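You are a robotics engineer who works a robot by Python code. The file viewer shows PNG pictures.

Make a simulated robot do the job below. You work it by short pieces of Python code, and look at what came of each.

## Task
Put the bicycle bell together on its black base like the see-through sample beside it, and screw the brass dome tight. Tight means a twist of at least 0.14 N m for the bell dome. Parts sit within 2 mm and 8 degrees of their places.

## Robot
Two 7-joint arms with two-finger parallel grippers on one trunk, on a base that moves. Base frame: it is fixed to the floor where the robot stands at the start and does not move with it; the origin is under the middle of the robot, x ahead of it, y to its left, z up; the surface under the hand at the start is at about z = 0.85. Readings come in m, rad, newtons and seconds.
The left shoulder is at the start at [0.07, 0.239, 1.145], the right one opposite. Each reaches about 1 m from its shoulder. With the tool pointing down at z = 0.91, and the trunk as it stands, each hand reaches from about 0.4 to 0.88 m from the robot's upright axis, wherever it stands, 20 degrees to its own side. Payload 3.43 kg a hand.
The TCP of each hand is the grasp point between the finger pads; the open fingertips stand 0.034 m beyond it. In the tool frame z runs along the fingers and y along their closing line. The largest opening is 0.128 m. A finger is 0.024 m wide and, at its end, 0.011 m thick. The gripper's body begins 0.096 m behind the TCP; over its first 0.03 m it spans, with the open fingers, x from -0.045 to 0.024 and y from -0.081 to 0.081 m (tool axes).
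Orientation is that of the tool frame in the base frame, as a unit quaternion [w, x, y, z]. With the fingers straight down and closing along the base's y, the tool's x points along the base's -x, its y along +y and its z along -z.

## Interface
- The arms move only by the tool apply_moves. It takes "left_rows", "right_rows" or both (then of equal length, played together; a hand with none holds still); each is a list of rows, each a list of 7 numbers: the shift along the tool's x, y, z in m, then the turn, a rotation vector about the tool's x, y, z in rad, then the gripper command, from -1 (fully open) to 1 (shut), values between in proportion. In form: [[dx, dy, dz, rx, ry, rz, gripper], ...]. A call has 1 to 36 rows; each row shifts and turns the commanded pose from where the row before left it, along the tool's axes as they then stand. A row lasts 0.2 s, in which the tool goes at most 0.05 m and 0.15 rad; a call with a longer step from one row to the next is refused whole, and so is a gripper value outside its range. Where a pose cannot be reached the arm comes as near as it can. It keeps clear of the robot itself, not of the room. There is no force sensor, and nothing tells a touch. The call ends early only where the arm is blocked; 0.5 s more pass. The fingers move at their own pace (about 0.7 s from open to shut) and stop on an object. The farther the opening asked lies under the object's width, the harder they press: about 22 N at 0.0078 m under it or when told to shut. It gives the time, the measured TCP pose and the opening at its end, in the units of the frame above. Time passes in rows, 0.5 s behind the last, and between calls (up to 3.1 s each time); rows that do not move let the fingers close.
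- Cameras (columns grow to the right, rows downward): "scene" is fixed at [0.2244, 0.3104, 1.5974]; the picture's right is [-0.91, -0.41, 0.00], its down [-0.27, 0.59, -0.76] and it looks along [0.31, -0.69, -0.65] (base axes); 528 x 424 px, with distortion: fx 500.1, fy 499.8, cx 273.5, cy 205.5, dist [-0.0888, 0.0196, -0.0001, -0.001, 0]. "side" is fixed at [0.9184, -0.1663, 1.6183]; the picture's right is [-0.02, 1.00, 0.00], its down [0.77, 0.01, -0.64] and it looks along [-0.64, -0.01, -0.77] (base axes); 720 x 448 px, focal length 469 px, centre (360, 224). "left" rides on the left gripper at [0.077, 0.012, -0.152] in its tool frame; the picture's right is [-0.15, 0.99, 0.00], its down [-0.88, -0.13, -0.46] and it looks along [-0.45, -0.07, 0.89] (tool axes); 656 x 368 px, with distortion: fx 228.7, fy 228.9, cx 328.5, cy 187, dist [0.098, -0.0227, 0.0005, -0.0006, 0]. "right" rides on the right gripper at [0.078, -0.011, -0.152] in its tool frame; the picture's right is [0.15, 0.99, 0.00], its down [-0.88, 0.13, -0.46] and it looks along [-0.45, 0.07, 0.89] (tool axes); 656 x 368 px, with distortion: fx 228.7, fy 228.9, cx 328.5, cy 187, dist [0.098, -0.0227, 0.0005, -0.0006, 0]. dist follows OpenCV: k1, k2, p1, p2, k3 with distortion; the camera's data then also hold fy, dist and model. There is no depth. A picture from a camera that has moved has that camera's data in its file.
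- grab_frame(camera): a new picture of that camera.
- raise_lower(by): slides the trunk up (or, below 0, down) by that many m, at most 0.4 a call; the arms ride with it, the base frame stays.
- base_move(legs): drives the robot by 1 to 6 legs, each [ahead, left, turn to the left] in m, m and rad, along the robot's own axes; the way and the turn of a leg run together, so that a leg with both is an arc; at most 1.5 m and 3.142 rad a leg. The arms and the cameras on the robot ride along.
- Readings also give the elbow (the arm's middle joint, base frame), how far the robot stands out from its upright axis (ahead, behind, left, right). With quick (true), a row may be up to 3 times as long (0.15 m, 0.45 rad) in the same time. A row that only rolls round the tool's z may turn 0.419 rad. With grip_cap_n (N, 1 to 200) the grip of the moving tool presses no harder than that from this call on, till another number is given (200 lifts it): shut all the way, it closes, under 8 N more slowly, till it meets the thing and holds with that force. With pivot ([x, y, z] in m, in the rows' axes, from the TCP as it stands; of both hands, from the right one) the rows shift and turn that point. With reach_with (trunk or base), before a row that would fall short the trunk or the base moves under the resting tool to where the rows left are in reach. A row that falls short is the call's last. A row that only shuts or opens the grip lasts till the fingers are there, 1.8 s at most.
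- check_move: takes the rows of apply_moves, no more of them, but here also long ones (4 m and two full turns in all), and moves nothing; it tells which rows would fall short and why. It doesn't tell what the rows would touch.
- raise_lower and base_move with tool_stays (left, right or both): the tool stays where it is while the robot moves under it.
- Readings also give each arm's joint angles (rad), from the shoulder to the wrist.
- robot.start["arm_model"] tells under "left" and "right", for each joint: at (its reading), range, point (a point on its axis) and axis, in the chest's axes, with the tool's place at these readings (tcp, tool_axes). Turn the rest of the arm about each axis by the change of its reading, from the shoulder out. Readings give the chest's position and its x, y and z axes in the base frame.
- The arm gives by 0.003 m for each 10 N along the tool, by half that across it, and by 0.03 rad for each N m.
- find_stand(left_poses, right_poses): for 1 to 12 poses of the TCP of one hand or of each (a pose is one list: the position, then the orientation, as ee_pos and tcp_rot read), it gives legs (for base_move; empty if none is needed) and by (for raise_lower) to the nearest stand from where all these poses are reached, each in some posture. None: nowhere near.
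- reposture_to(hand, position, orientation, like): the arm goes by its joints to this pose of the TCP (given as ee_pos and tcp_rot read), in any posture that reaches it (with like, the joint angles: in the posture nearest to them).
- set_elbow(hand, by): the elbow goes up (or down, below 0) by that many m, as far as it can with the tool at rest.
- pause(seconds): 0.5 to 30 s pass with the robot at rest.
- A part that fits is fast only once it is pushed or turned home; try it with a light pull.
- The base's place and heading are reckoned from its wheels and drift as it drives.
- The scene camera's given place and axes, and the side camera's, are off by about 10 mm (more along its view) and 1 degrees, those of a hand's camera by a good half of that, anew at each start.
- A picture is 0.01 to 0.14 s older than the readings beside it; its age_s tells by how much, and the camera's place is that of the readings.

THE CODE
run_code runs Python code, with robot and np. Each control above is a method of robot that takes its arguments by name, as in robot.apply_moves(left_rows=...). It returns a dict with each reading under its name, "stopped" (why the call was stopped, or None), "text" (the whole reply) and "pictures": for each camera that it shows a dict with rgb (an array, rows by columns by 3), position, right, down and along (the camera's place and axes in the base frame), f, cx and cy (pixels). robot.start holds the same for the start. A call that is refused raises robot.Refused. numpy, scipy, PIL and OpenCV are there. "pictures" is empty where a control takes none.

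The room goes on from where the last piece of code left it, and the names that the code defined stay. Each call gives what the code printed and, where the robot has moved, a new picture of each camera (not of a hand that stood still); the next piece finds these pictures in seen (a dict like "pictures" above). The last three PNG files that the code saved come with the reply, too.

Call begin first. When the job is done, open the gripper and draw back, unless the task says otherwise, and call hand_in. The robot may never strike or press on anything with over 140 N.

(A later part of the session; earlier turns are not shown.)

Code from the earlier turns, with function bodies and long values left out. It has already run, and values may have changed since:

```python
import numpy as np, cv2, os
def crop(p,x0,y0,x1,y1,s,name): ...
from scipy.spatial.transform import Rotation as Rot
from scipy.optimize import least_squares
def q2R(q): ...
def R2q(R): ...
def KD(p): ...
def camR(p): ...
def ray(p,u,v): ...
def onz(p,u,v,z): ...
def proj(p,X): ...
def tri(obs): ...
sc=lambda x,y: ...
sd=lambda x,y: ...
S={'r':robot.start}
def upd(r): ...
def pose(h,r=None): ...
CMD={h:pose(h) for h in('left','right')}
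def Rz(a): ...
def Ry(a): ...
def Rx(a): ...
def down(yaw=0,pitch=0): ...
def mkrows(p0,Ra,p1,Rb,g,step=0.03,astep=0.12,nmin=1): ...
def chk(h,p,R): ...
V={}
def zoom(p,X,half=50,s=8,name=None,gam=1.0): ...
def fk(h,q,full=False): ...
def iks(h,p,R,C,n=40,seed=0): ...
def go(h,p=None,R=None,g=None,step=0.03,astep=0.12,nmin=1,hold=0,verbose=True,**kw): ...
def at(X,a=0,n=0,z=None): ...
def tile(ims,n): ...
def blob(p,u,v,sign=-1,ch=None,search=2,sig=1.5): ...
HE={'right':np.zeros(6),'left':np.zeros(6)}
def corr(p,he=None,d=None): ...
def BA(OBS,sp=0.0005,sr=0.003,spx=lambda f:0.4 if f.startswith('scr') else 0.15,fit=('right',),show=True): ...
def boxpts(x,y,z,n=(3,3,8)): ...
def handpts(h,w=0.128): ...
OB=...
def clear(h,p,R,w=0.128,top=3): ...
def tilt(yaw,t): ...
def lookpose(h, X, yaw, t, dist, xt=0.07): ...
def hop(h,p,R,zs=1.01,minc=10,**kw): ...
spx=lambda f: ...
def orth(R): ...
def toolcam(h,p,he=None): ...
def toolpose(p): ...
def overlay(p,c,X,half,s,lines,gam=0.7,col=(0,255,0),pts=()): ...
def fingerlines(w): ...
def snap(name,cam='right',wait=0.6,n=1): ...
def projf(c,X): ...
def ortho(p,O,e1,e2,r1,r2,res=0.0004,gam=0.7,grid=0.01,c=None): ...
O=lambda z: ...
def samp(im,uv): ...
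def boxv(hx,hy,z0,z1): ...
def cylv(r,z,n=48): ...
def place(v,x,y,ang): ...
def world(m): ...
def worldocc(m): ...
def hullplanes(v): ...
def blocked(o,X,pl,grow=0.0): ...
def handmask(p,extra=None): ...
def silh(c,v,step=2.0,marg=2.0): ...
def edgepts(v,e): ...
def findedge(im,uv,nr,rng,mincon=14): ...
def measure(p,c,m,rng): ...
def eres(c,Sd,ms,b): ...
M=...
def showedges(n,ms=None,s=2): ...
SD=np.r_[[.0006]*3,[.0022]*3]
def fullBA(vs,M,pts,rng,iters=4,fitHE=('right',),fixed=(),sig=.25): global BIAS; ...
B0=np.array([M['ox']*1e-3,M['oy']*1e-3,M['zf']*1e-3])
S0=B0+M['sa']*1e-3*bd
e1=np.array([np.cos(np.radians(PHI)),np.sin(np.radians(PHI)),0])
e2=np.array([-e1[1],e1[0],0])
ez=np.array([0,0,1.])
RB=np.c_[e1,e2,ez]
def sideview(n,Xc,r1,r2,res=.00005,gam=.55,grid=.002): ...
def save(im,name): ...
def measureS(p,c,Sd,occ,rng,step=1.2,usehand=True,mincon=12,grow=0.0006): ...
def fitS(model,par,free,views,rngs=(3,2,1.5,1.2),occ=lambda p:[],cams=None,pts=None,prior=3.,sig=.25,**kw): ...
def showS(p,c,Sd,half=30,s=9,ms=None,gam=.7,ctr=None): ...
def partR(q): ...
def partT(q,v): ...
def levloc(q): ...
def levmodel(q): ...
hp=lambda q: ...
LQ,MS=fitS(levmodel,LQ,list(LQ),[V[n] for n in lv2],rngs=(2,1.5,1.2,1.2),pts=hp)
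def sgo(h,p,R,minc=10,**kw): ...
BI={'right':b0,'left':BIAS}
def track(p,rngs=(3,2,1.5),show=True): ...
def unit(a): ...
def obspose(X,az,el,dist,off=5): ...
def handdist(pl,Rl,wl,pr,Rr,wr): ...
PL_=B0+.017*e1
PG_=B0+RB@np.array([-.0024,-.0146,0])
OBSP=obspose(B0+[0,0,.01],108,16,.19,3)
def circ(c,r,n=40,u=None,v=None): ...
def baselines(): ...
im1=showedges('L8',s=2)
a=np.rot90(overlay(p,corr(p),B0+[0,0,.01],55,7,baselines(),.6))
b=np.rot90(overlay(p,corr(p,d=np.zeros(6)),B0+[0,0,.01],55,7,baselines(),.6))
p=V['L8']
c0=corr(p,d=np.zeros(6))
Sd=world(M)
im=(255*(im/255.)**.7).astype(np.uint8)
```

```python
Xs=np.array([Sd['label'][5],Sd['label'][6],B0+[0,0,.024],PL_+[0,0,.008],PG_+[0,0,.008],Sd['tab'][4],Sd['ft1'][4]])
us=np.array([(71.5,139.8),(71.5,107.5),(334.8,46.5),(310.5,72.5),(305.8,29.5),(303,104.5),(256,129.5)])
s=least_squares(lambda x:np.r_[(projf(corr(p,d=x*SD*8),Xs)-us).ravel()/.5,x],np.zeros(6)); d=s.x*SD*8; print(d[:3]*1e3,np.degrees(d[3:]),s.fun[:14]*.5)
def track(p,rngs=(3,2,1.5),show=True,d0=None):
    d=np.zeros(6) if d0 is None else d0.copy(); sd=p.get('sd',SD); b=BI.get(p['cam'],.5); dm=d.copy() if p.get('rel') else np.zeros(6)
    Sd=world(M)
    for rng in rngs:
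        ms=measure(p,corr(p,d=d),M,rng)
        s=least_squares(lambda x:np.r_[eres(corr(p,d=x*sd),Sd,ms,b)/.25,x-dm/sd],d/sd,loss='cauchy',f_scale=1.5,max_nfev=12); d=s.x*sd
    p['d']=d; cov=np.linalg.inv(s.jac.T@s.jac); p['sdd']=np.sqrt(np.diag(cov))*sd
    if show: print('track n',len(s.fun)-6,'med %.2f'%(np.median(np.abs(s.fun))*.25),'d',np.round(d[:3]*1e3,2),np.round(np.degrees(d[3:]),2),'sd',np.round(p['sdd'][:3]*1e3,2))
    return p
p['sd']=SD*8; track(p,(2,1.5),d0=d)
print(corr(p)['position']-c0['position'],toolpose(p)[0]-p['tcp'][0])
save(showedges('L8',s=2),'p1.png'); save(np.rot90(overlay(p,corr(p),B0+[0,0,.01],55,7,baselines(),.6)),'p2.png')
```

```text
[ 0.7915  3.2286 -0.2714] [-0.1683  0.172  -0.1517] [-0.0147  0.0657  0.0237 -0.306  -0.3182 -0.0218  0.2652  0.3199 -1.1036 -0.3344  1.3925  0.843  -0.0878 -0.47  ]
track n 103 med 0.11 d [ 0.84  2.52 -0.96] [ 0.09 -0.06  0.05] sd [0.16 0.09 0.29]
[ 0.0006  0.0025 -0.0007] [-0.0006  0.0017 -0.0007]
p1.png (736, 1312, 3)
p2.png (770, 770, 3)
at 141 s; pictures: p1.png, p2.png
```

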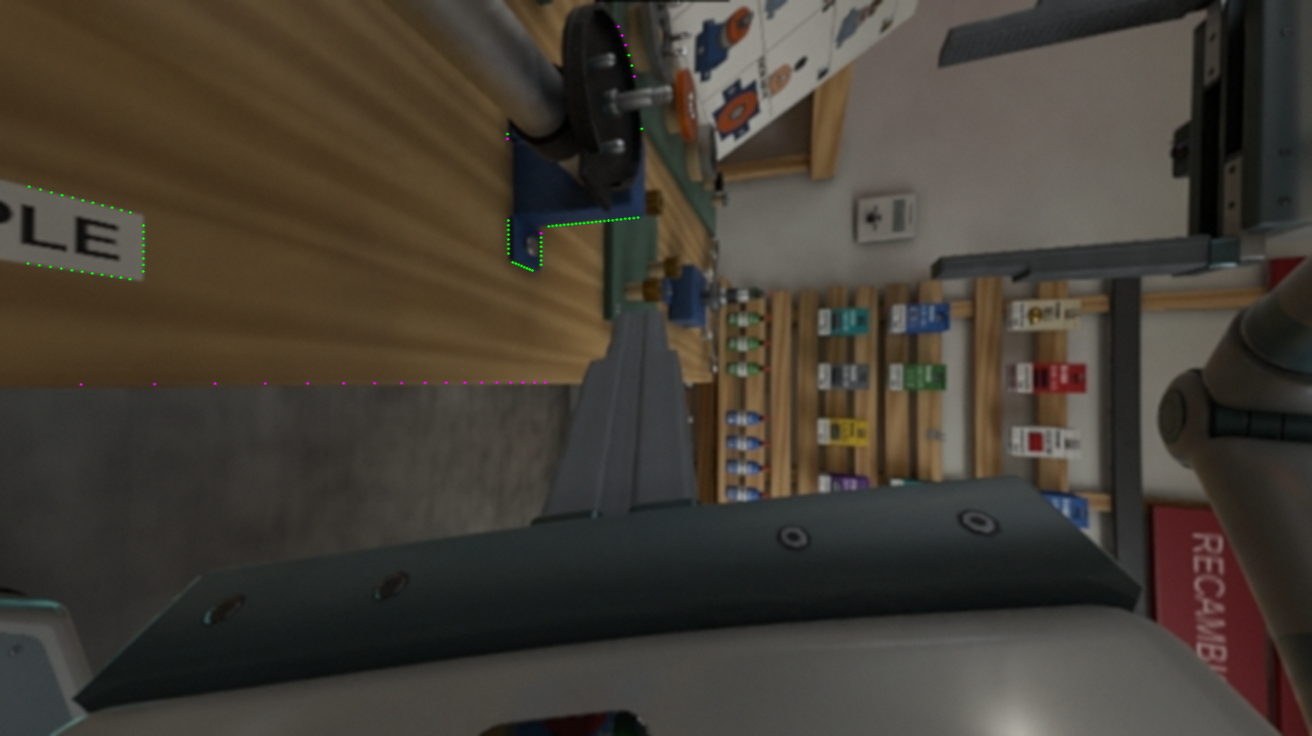

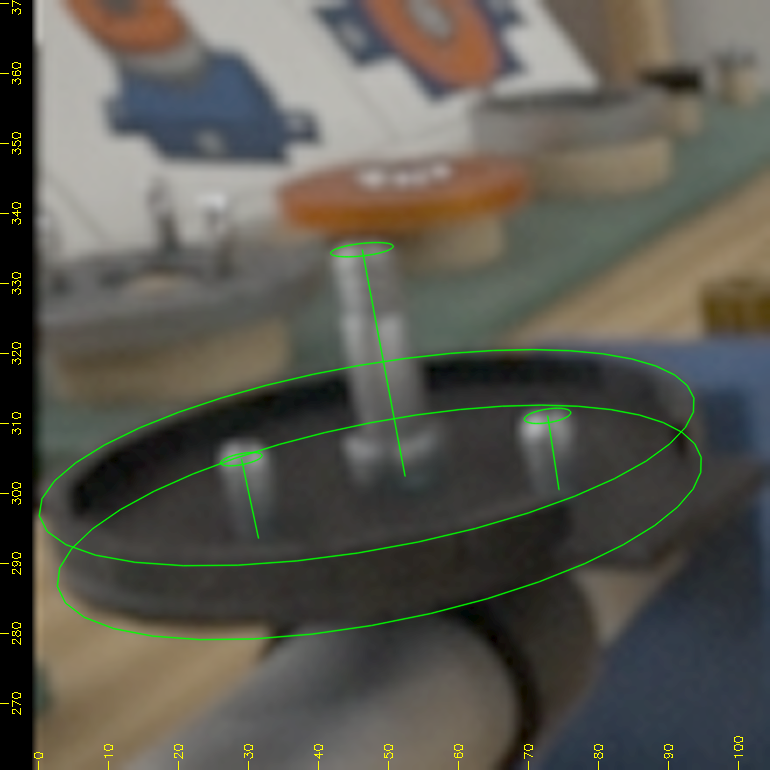

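```python
for rng in(4,):
    ms=measure(p,corr(p),M,rng)
    for k,d_ in ms.items(): print(k,np.round(eres(corr(p),Sd,{k:d_},BI['left'])/d_['w'],1))
c=corr(p)
save(np.hstack([np.rot90(overlay(p,c,B0+[0,0,.005],55,8,[],.45)),np.rot90(overlay(p,c,B0+[0,0,.005],55,8,baselines()+[Sd['tab'][[4,5,6,7,4,0,3,7]]],.45))]),'p2.png')
c=corr(V['b5']);
save(np.hstack([overlay(V[n],corr(V[n]),B0+[0,0,.005],55,8,baselines()+[Sd['tab'][[4,5,6,7,4,0,3,7]]],.45) for n in('b5','b4')]),'p1.png')
```

```text
dish [-0.2 -0.1  0.   0.5  0.4 -0.2  0.1]
br1 [ 0.1  0.  -0.1  0.1  0.1 -0.   0.2  0.1  0.3 -0.2 -0.1 -0.1 -0.2 -0.   0.   0.1 -0.   0.2  0.1  0.  -0.1 -0.1 -0.2]
ft1 [-0.3 -0.1  0.1  0.3  0.  -0.  -0.  -0.3 -0.3 -0.1 -0.1  0.1  0.1  0.1 -0.1  0.   0.1  0.   0.1  0.1  0.1  0.1  0.2 -0.2  0. ]
label [-0.  -0.1 -0.1 -0.1 -0.1 -0.1 -0.1 -0.1 -0.1 -0.1 -0.1  0.   0.   0.1  0.1  0.   0.  -0.1 -0.  -0.1 -0.1 -0.1 -0.3 -0.1 -0.1 -0.2 -0.2 -0.1 -0.1 -0. ]
edge [0.6 0.6 0.6 0.7 0.7 0.9 0.8 0.7 1.1 1.  0.9 0.6 0.8 1.5 1.  2.  1.6]
p2.png (880, 1760, 3)
p1.png (880, 1760, 3)
at 141 s; pictures: p2.png, p1.png
```

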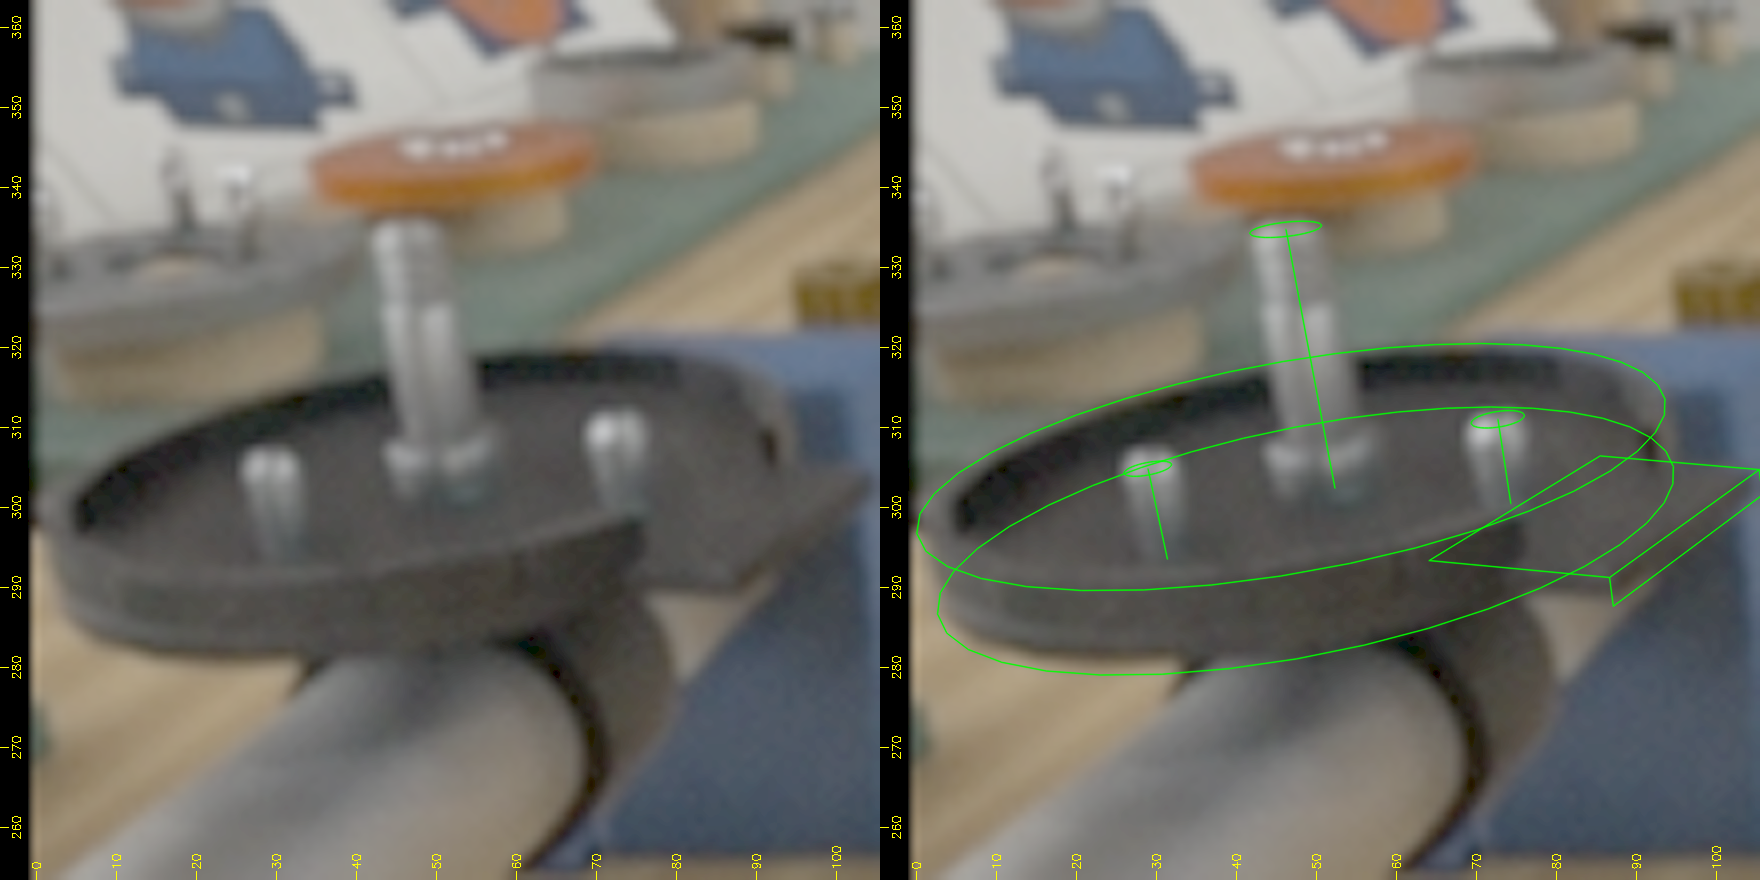

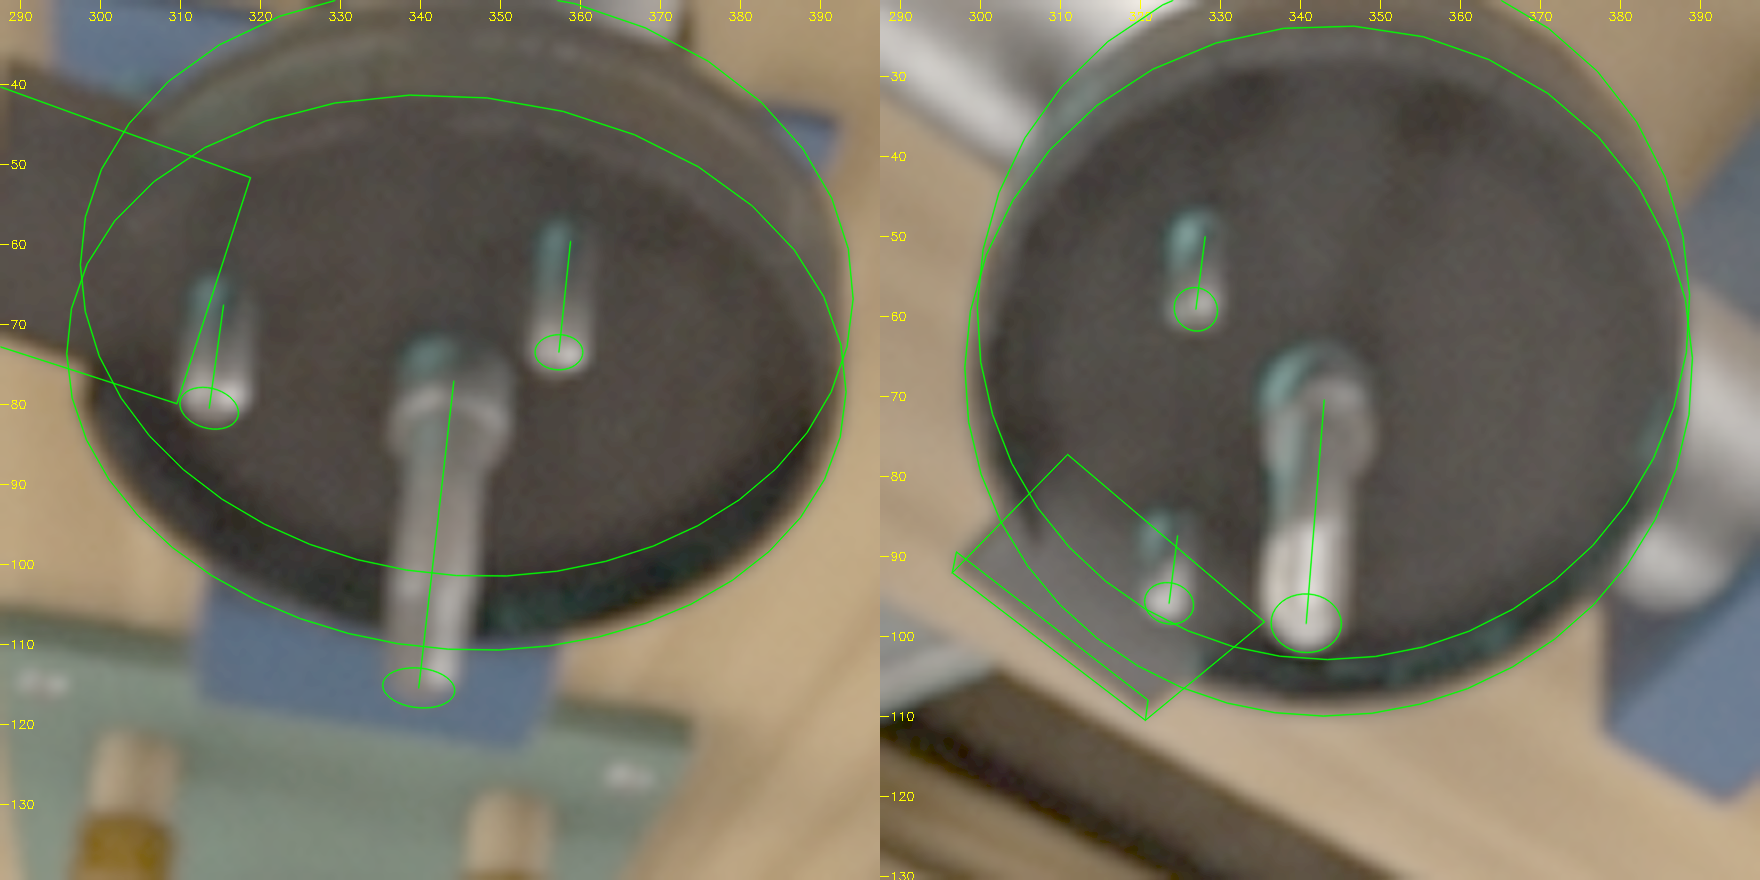

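```python
LREF=V['L8']
def snapL(name,wait=0.0,n=2,show=True,mask=None):
    p=snap(name,'left',wait,n)
    for k in('position','right','down','along','tcp'): p[k]=LREF[k]
    p['sd']=np.r_[[.0007]*3,[.0012]*3]; p['rel']=True; p['skip']=('edge',); p['mask']=mask
    return track(p,(2.5,1.5),show,d0=LREF['d'])
gw=lambda w:1-w/.064
RL=partR({**LQ,'roll':-1.}); hub=np.array([LQ['x'],LQ['y'],LQ['z']])*1e-3
Rg=np.c_[-RL[:,0],RL[:,1],-RL[:,2]]; pg=hub+RL@np.array([.0215,0,.005+.034])
print(pg,Rg,np.linalg.det(Rg))
print(clear('right',pg,Rg,.022,6),handdist(*CMD['left'],0,pg,Rg,.022))
fp=handpts('right',.022)[:144]@Rg.T+pg; print('lowest finger z',fp[:,2].min())
sgo('right',[.50,-.27,1.06],down(-170),astep=.14,g=gw(.024))
print(chk('right',pg-Rg[:,2]*.09,Rg),S['r']['right_width'])
```

```text
[ 0.5077 -0.2189  0.896 ] [[ 0.6178 -0.6932  0.3713]
 [-0.6048 -0.7206 -0.3391]
 [ 0.5026 -0.0151 -0.8644]] 1.0000000000000004
[(-10.2, 'puck'), (-0.1, 'mat'), (1.0, 'base'), (2.5, 'sample'), (9.3, 'table'), (27.4, 'bar')] 38
lowest finger z 0.8602628443883341
right at [ 0.501  -0.2712  1.0624] err mm [ 1.  -1.2  2.4] rot err deg [-0.03  0.34 -0.02] w 0.0238
every row is in reach 0.0238
at 144 s; pictures: scene, right, side
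```

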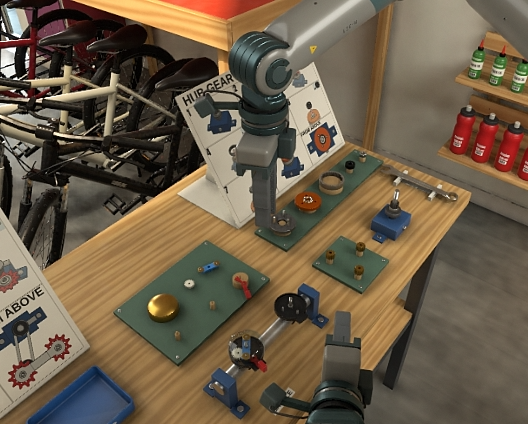

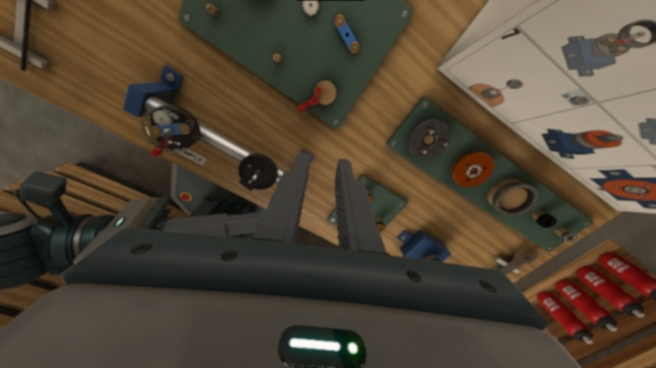

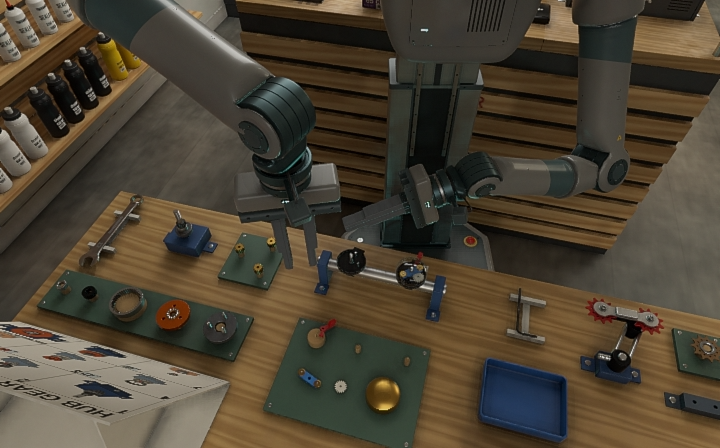

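```python
def boxdist(Pw,p,R,lo,hi):
    Q=(Pw-p)@R; return np.linalg.norm(np.maximum(np.maximum(lo-Q,Q-hi),0),axis=1).min()*1e3
postP=cylv(.003,.0245,12)+B0; domeP=np.vstack([cylv(r,z,24) for r,z in((.029,.005),(.029,.02),(.024,.026),(.012,.029),(.001,.03))])+S0
for nm,Pw in(('post',postP),('sample dome',domeP)): print(nm,boxdist(Pw,pg,Rg,np.array([-.047,-.083,-.17]),np.array([.03,.083,-.096])))
OB['base']=(B0[:2],.03,.035,.929); OB['post']=(B0[:2],.004,.004,.946)
sgo('right',pg-Rg[:,2]*.11,Rg,minc=15)
sgo('right',pg-Rg[:,2]*.04,Rg,minc=8,step=.02); print(S['r']['right_joint angles'])
def where(name,target=None,n=1,wait=.6,held=None,show=True):
    p=snap(name,'right',wait,n)
    if held is not None: p['held']=held
    track(p,show=False); tp,tR=toolpose(p); p['true']=(tp,tR)
    if show: print(name,'true',np.round(tp*1e3,2),'true-cmd',np.round((tp-CMD['right'][0])*1e3,2),np.round(np.degrees(Rot.from_matrix(tR@CMD['right'][1].T).as_rotvec()),2),'sd',np.round(p['sdd'][:3]*1e3,2),'w',p['w'])
    if target is not None:
        ep=target[0]-tp; er=Rot.from_matrix(target[1]@tR.T).as_rotvec(); print('   to go (tool axes) mm',np.round(tR.T@ep*1e3,2),'deg',np.round(np.degrees(tR.T@er),2)); p['err']=(ep,er)
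    return p
p=where('g1',(pg-Rg[:,2]*.04,Rg))
tp,tR=p['true']
save(np.hstack([showS(p,corr(p),levmodel(LQ),40,9),overlay(p,toolcam('right',p),np.array([0,0,.034]),40,9,fingerlines(p['w']))]),'p1.png')
```

```text
post 14.202566263736893
sample dome 19.789669131428496
right at [ 0.4666 -0.1831  0.9933] err mm [-0.29 -1.45  2.19] rot err deg [-0.03 -0.09  0.2 ] w 0.0238
Traceback (most recent call last):
  File "code40", line 8, in <module>
    sgo('right',pg-Rg[:,2]*.04,Rg,minc=8,step=.02); print(S['r']['right_joint angles'])
    ~~~^^^^^^^^^^^^^^^^^^^^^^^^^^^^^^^^^^^^^^^^^^^
  File "code30", line 5, in sgo
    if worst[0]<minc: raise RuntimeError(f'too near {worst}')
                      ^^^^^^^^^^^^^^^^^^^^^^^^^^^^^^^^^^^^^^^
RuntimeError: too near (5.4, 'base')
at 146 s; pictures: scene, right, side
```

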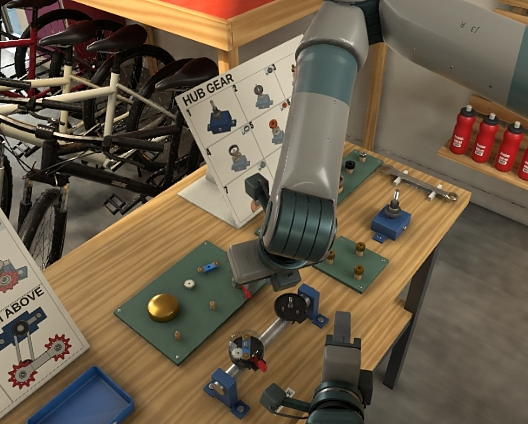

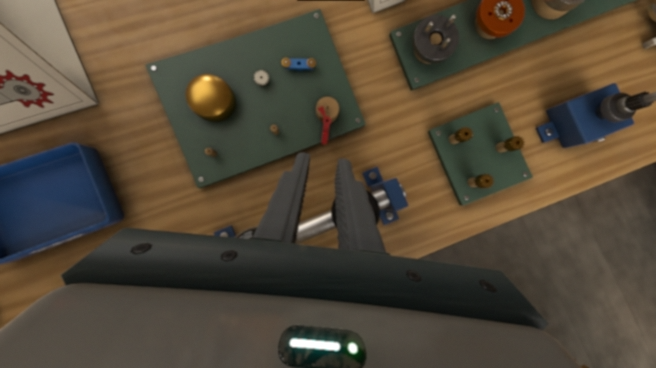

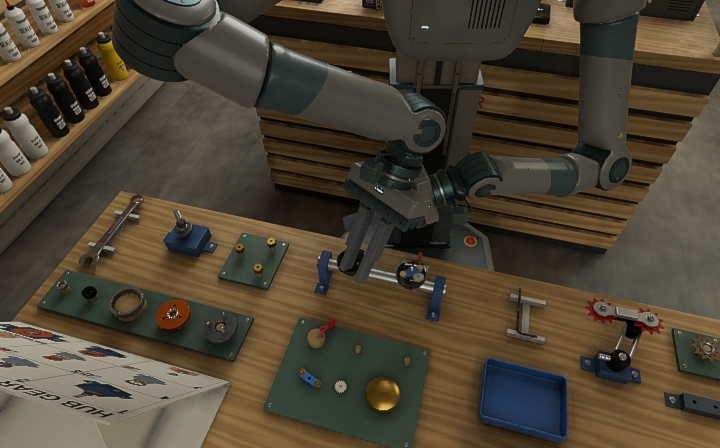

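```python
dishP=np.vstack([cylv(.0275,z,60) for z in(-.003,.004)])+B0
g_=min(boxdist(dishP,pg-Rg[:,2]*s,Rg,np.array([-.014,-.031,-.096]),np.array([.014,.031,.034])) for s in np.linspace(0,.11,23)); print('finger-dish gap',g_)
assert g_>10
def where(name,target=None,n=1,wait=.6,held=None,show=True):
    p=snap(name,'right',wait,n)
    if held is not None: p['held']=held
    track(p,show=False); tp,tR=toolpose(p); p['true']=(tp,tR)
    if show: print(name,'true',np.round(tp*1e3,2),'true-cmd',np.round((tp-CMD['right'][0])*1e3,2),np.round(np.degrees(Rot.from_matrix(tR@CMD['right'][1].T).as_rotvec()),2),'sd',np.round(p['sdd'][:3]*1e3,2),'w',p['w'])
    if target is not None:
        ep=target[0]-tp; er=Rot.from_matrix(target[1]@tR.T).as_rotvec(); print('   to go (tool axes) mm',np.round(tR.T@ep*1e3,2),'deg',np.round(np.degrees(tR.T@er),2)); p['err']=(ep,er)
    return p
go('right',pg-Rg[:,2]*.035,Rg,step=.02); print(S['r']['right_joint angles'])
p=where('g1',(pg-Rg[:,2]*.035,Rg))
save(np.hstack([showS(p,corr(p),levmodel(LQ),40,9),overlay(p,toolcam('right',p),np.array([0,0,.034]),40,9,fingerlines(p['w']))]),'p1.png')
```

```text
finger-dish gap 14.924377295957694
right at [ 0.4941 -0.2085  0.9274] err mm [-0.63 -1.42  1.12] rot err deg [0.04 0.01 0.09] w 0.0238
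[1.604, 0.504, -2.142, 2.107, -2.201, 1.497, 2.531]
g1 true [ 494.91 -207.46  928.3 ] true-cmd [ 0.18 -0.38  2.02] [-0.07  0.    0.23] sd [0.13 0.16 0.12] w 0.0238
   to go (tool axes) mm [-1.36 -0.12  1.55] deg [-0.07 -0.04  0.23]
p1.png (720, 1440, 3)
at 148 s; pictures: scene, right, side, p1.png
```

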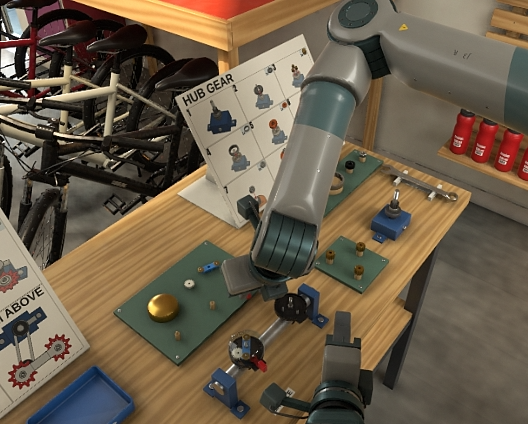

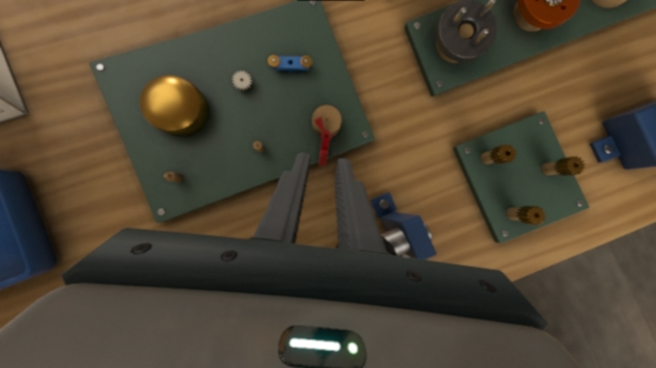

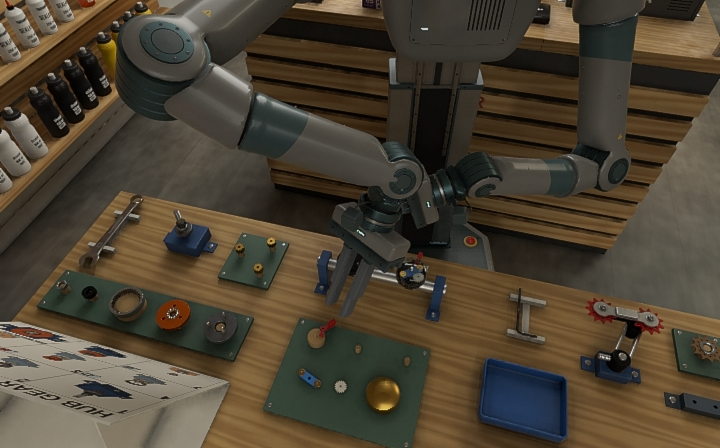

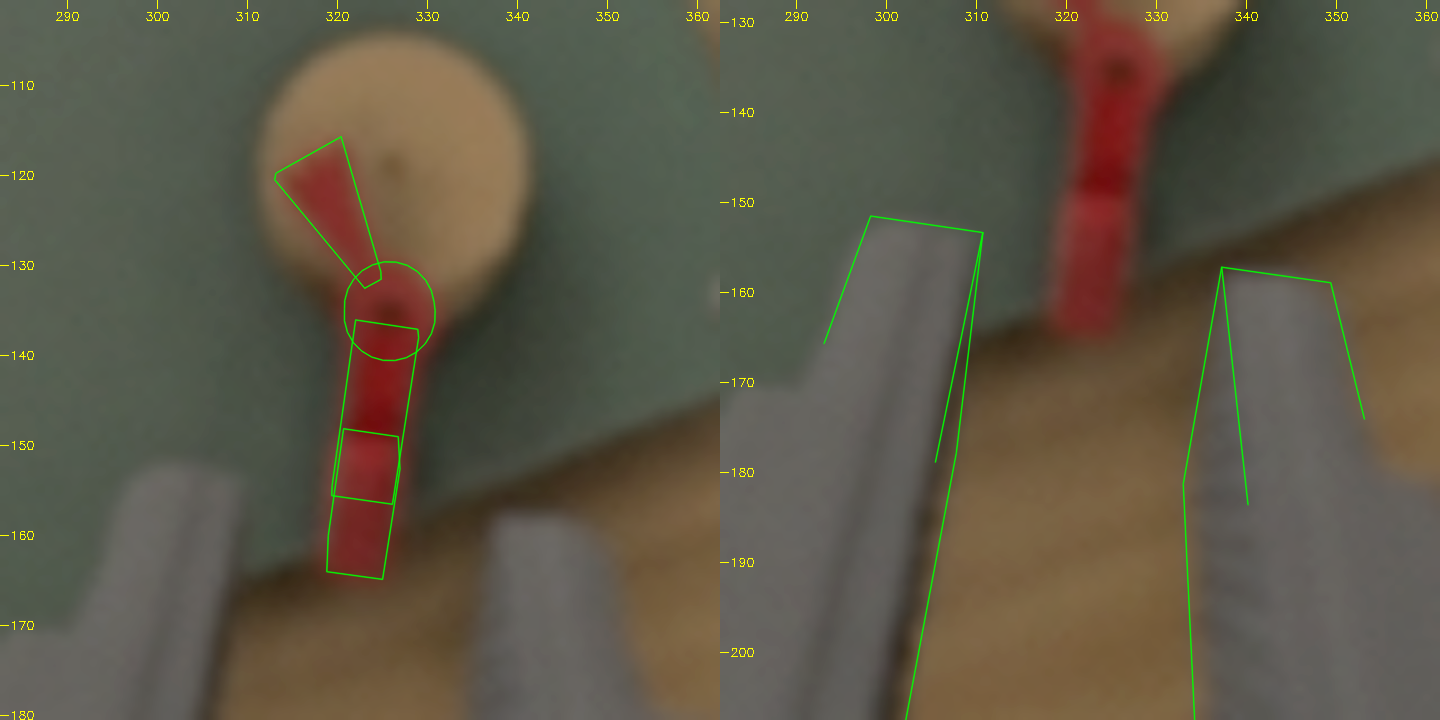

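```python
def gotrue(p,target,**kw):
    # move so that the true pose (as seen in picture p) becomes target
    tp,tR=p['true']; cp,cR=p['cmd']
    return go('right',cp+(target[0]-tp),orth(target[1]@tR.T@cR),verbose=False,**kw)
T=(pg-Rg[:,2]*.011,Rg); gotrue(p,T,step=.008); p=where('g2',T)
T=(pg-Rg[:,2]*.002,Rg); gotrue(p,T,step=.003); p=where('g3',(pg,Rg))
save(np.hstack([showS(p,corr(p),levmodel(LQ),40,9),zoom(corr(p),hub,40,9,gam=.7)]),'p1.png')
```

```text
g2 true [ 503.93 -214.94  905.81] true-cmd [ 0.47 -0.1   2.29] [-0.06  0.21 -0.08] sd [0.12 0.11 0.11] w 0.0238
   to go (tool axes) mm [-0.14  0.4   0.22] deg [ 0.28  0.15 -0.2 ]
g3 true [ 506.86 -217.94  897.5 ] true-cmd [0.33 0.22 2.03] [ 0.19 -0.01  0.08] sd [0.14 0.11 0.16] w 0.0238
   to go (tool axes) mm [0.41 0.15 1.94] deg [-0.36  0.02 -0.03]
p1.png (720, 1440, 3)
at 151 s; pictures: scene, right, side, p1.png
```

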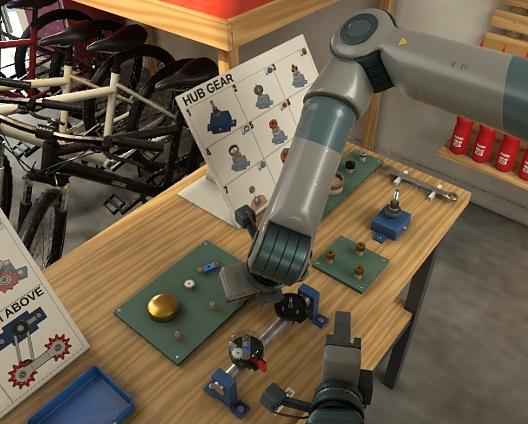

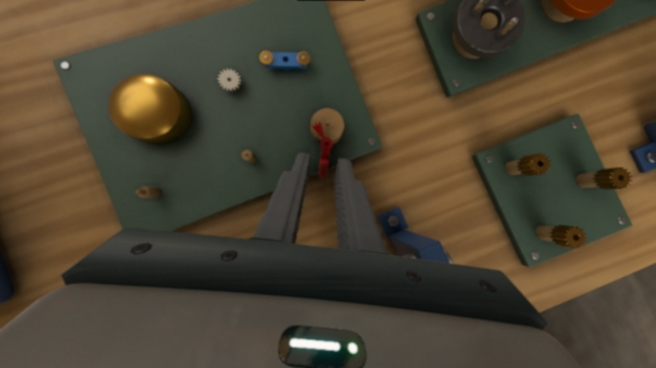

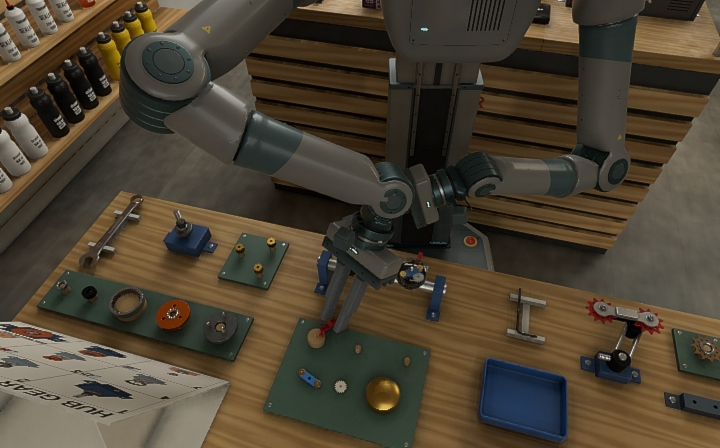

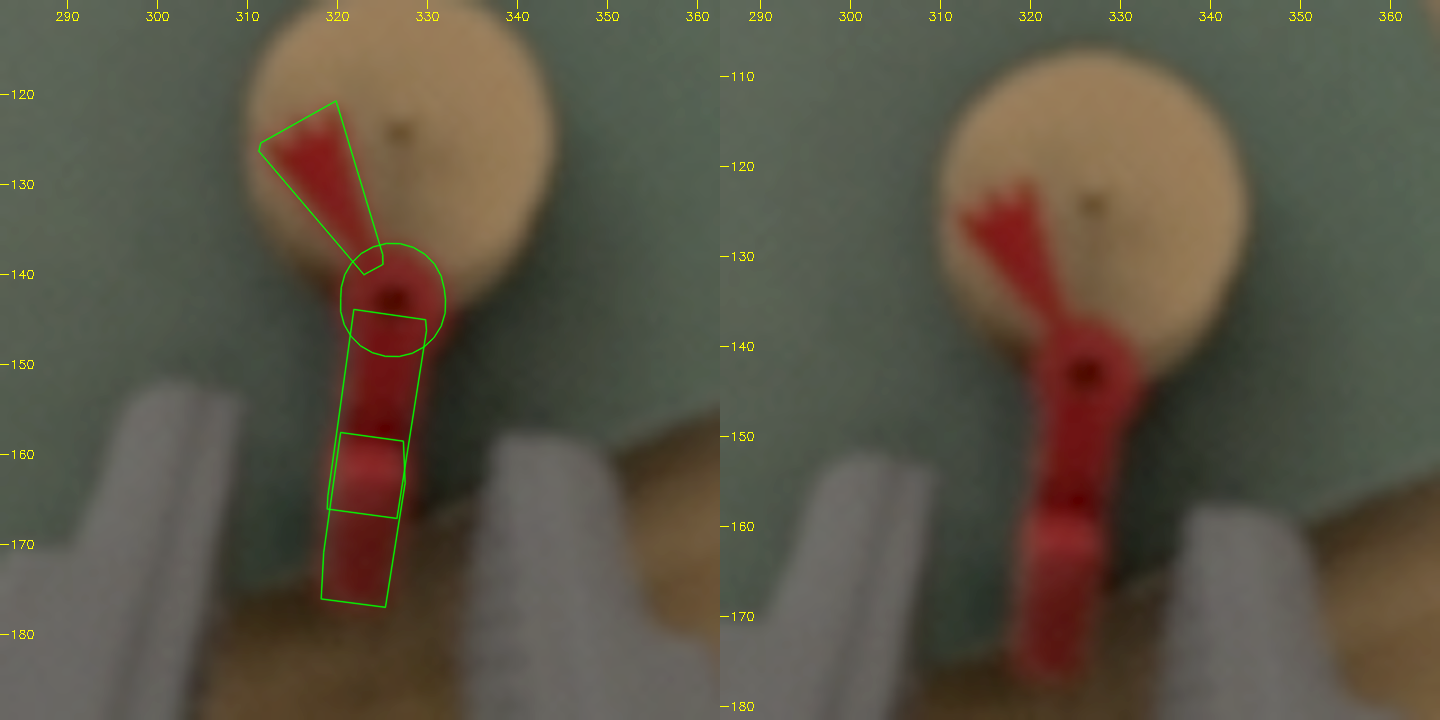

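```python
gotrue(p,(pg,Rg),step=.002,g=gw(.013)); p=where('g4',(pg,Rg))
go('right',g=1.,hold=3,grip_cap_n=15); p=where('g5',(pg,Rg),n=3)
save(np.hstack([showS(V[n],corr(V[n]),levmodel(LQ),40,9) for n in('g4','g5')]),'p1.png')
```

```text
g4 true [ 507.95 -218.59  896.43] true-cmd [0.56 0.58 2.43] [0.29 0.33 0.22] sd [0.13 0.1  0.13] w 0.013
   to go (tool axes) mm [-0.12  0.42  0.38] deg [0.07 0.31 0.2 ]
right at [ 0.5086 -0.2195  0.8961] err mm [ 1.21 -0.33  2.1 ] rot err deg [0.22 0.27 0.16] w 0.0062
g5 true [ 507.72 -218.86  896.43] true-cmd [0.32 0.31 2.43] [0.2  0.32 0.21] sd [0.12 0.09 0.13] w 0.0062
   to go (tool axes) mm [-0.14  0.06  0.38] deg [0.12 0.25 0.23]
p1.png (720, 1440, 3)
at 155 s; pictures: scene, right, side, p1.png
```

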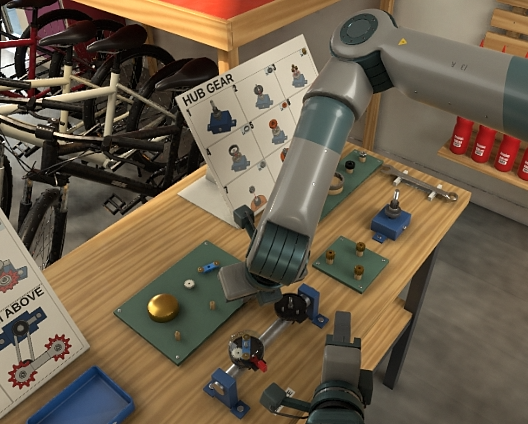

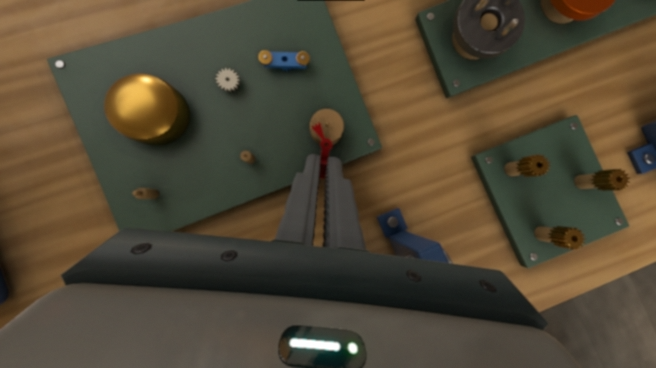

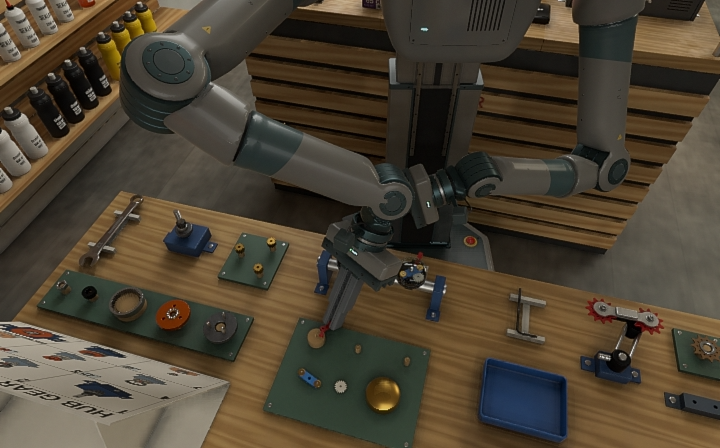

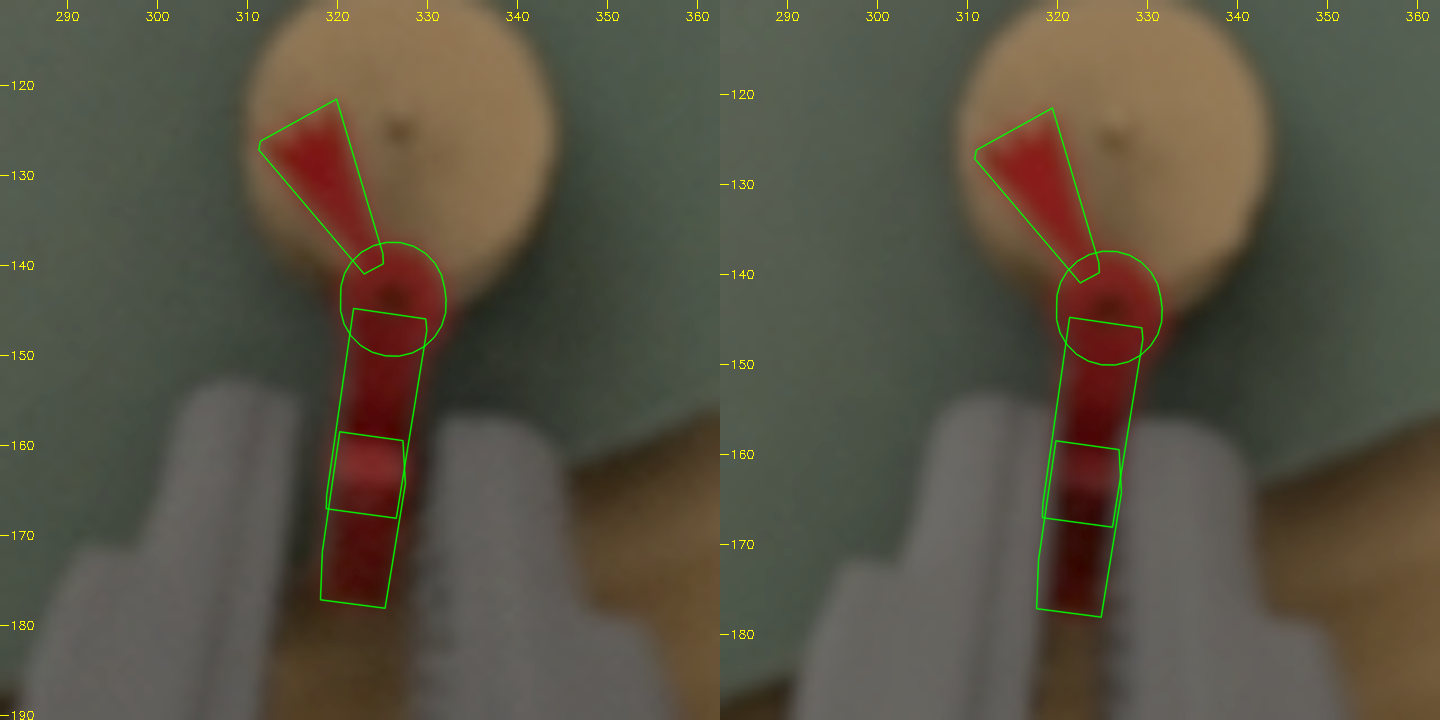

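```python
tp,tR=V['g5']['true']
INH=(tR.T@(hub-tp),tR.T@partR(LQ)); print('lever in hand',INH[0]*1e3,np.degrees(Rot.from_matrix(INH[1]@np.diag([-1,1,-1])).as_rotvec()))
go('right',CMD['right'][0]+[0,0,.012],step=.004); 
go('right',CMD['right'][0]+[0,0,.10],step=.02)
def heldbox(inh,loc): return [(np.vstack(list(v for v in [vv]))*1e-3)@inh[1].T+inh[0] for vv in loc.values()]
def toolfor(inh,X,Rp):
    R=Rp@inh[1].T; return X-R@inh[0],R
T=toolfor(INH,PL_+[0,0,.06],RB)
sgo('right',T[0]+[0.03,0,0],T[1]); print(handdist(*CMD['left'],0,*T,.007))
sgo('right',*toolfor(INH,PL_+[0,0,.04],RB),step=.015)
p=where('i1',held=heldbox(INH,levloc(LQ)),n=3); q=snapL('i1L')
def levat(p,inh=None):
    inh=inh or INH; tp,tR=p['true']; return {k:(v*1e-3@inh[1].T+inh[0])@tR.T+tp for k,v in levloc(LQ).items()}
save(np.hstack([showS(p,corr(p),levat(p),40,9),np.rot90(showS(q,corr(q),levat(p),45,8))]),'p1.png')
```

```text
lever in hand [21.5312  0.061  39.2864] [1.3472 0.2536 0.2227]
right at [ 0.5063 -0.2203  0.908 ] err mm [-1.09 -1.13  2.  ] rot err deg [0.19 0.28 0.26] w 0.0062
right at [ 0.5074 -0.2194  1.0099] err mm [ 0.01 -0.23  3.9 ] rot err deg [ 0.07  0.03 -0.14] w 0.0062
right at [ 0.4189 -0.1803  1.0213] err mm [-0.09  0.21  2.1 ] rot err deg [0.01 0.03 0.17] w 0.0062
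49
right at [ 0.3901 -0.1824  1.0013] err mm [ 1.11 -1.89  2.1 ] rot err deg [ 0.23 -0.02 -0.06] w 0.0062
i1 true [ 390.18 -181.19 1001.76] true-cmd [ 1.19 -0.68  2.56] [0.13 0.06 0.05] sd [0.1  0.1  0.16] w 0.0062
track n 87 med 0.09 d [ 0.84  2.7  -0.7 ] [ 0.11 -0.03  0.04] sd [0.08 0.07 0.15]
p1.png (720, 1440, 3)
at 161 s; pictures: scene, right, side, p1.png
```

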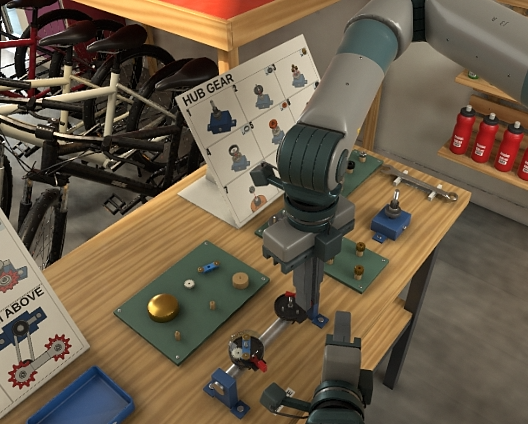

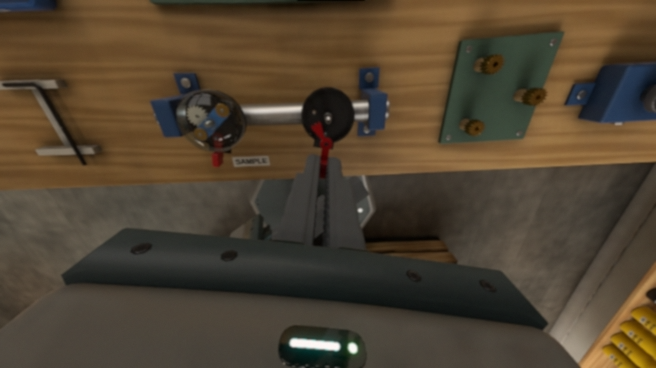

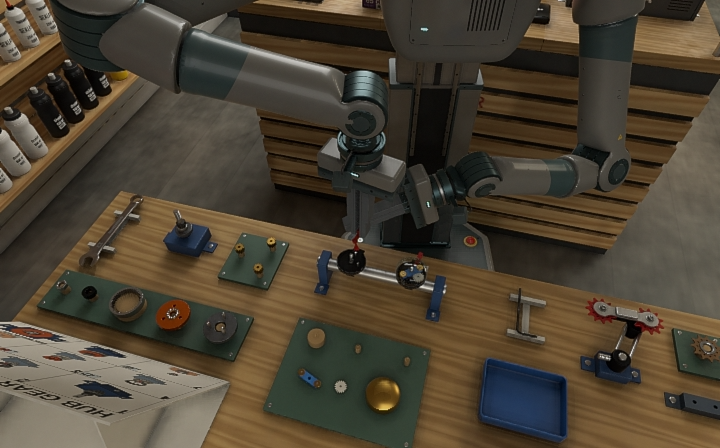

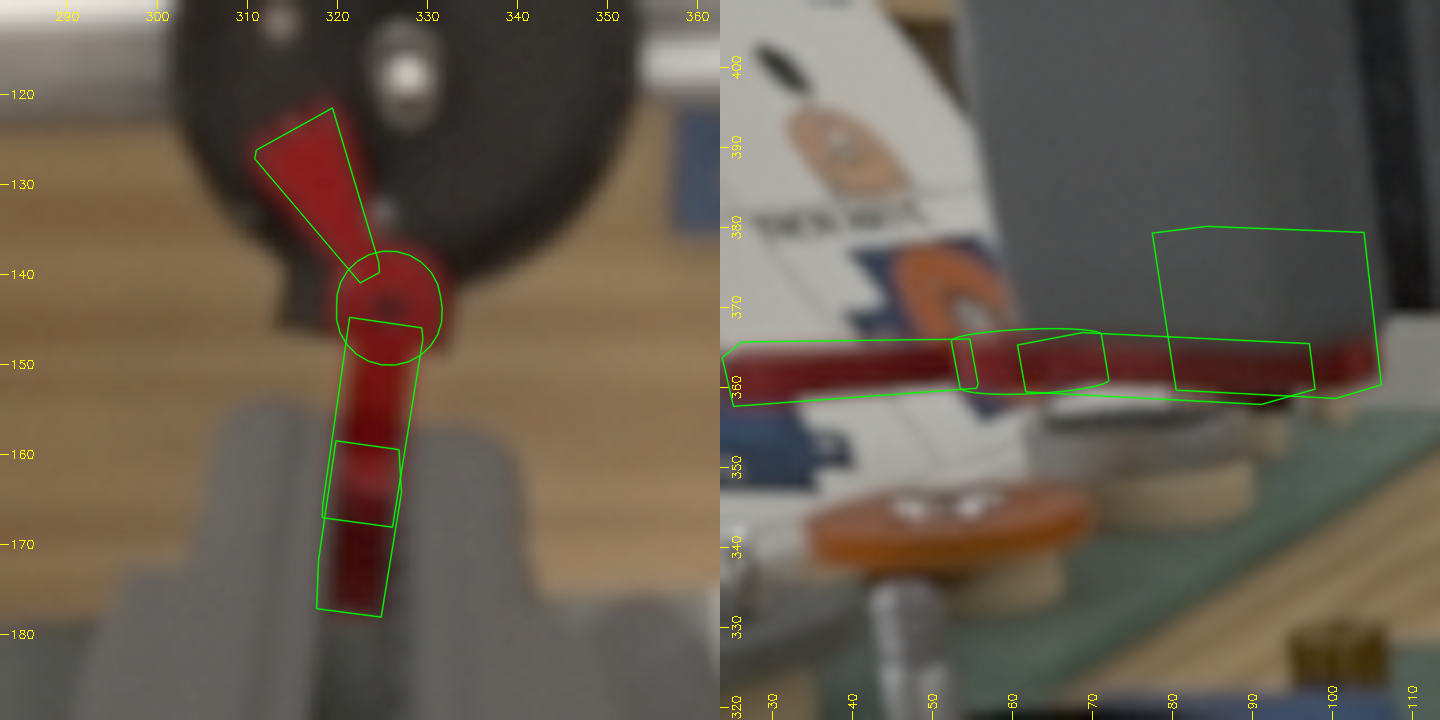

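```python
CL=corr(LREF); cl=CL['position']; print(cl)
INSP=cl+.09*(unit(-76)*np.cos(np.radians(35))+ez*np.sin(np.radians(35))); print(INSP,projf(CL,INSP))
T=toolfor(INH,INSP,Rz(-85))
print(handdist(*CMD['left'],0,*T,.007),T[0])
W1=toolfor(INH,B0+[0.02,0,.125],RB); W2=toolfor(INH,B0+[0.02,0,.125],Rz(-85))
print([handdist(*CMD['left'],0,W2[0]+(T[0]-W2[0])*t,T[1],.007) for t in np.linspace(0,1,6)])
sgo('right',*W1); sgo('right',*W2); sgo('right',*T,step=.015)
p=where('i2',held=heldbox(INH,levloc(LQ)),n=2); q=snapL('i2L',n=4)
save(np.rot90(showS(q,corr(q),levat(p),90,5,gam=.55)),'p1.png')
tp,tR=p['true']; Rl_=tR@INH[1]; Ol=tp+tR@INH[0]
save(ortho(q,Ol,Rl_[:,0],Rl_[:,1],(-.024,.032),(-.02,.012),.00005,.55,.002),'p2.png')
```

```text
[ 0.3663 -0.0256  0.9889]
[ 0.3841 -0.0971  1.0405] [700.4067   5.6944]
24 [ 0.3851 -0.1185  1.0799]
[132, 109, 86, 64, 42, 24]
right at [ 0.4237 -0.1891  1.0861] err mm [-0.66 -1.31  1.9 ] rot err deg [0.25 0.09 0.05] w 0.0062
right at [ 0.4449 -0.2197  1.0869] err mm [ 0.66 -0.59  2.7 ] rot err deg [ 0.35  0.24 -0.11] w 0.0062
right at [ 0.3856 -0.1179  1.0837] err mm [0.55 0.59 3.82] rot err deg [ 0.28 -0.01 -0.03] w 0.0062
i2 true [ 386.26 -118.36 1081.87] true-cmd [1.21 0.13 1.99] [ 0.11 -0.02 -0.16] sd [0.64 0.44 0.85] w 0.0062
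track n 89 med 0.09 d [ 0.77  3.06 -0.63] [ 0.11 -0.03  0.04] sd [0.08 0.06 0.15]
p1.png (900, 900, 3)
p2.png (640, 1120, 3)
at 169 s; pictures: scene, right, side, p1.png, p2.png
```

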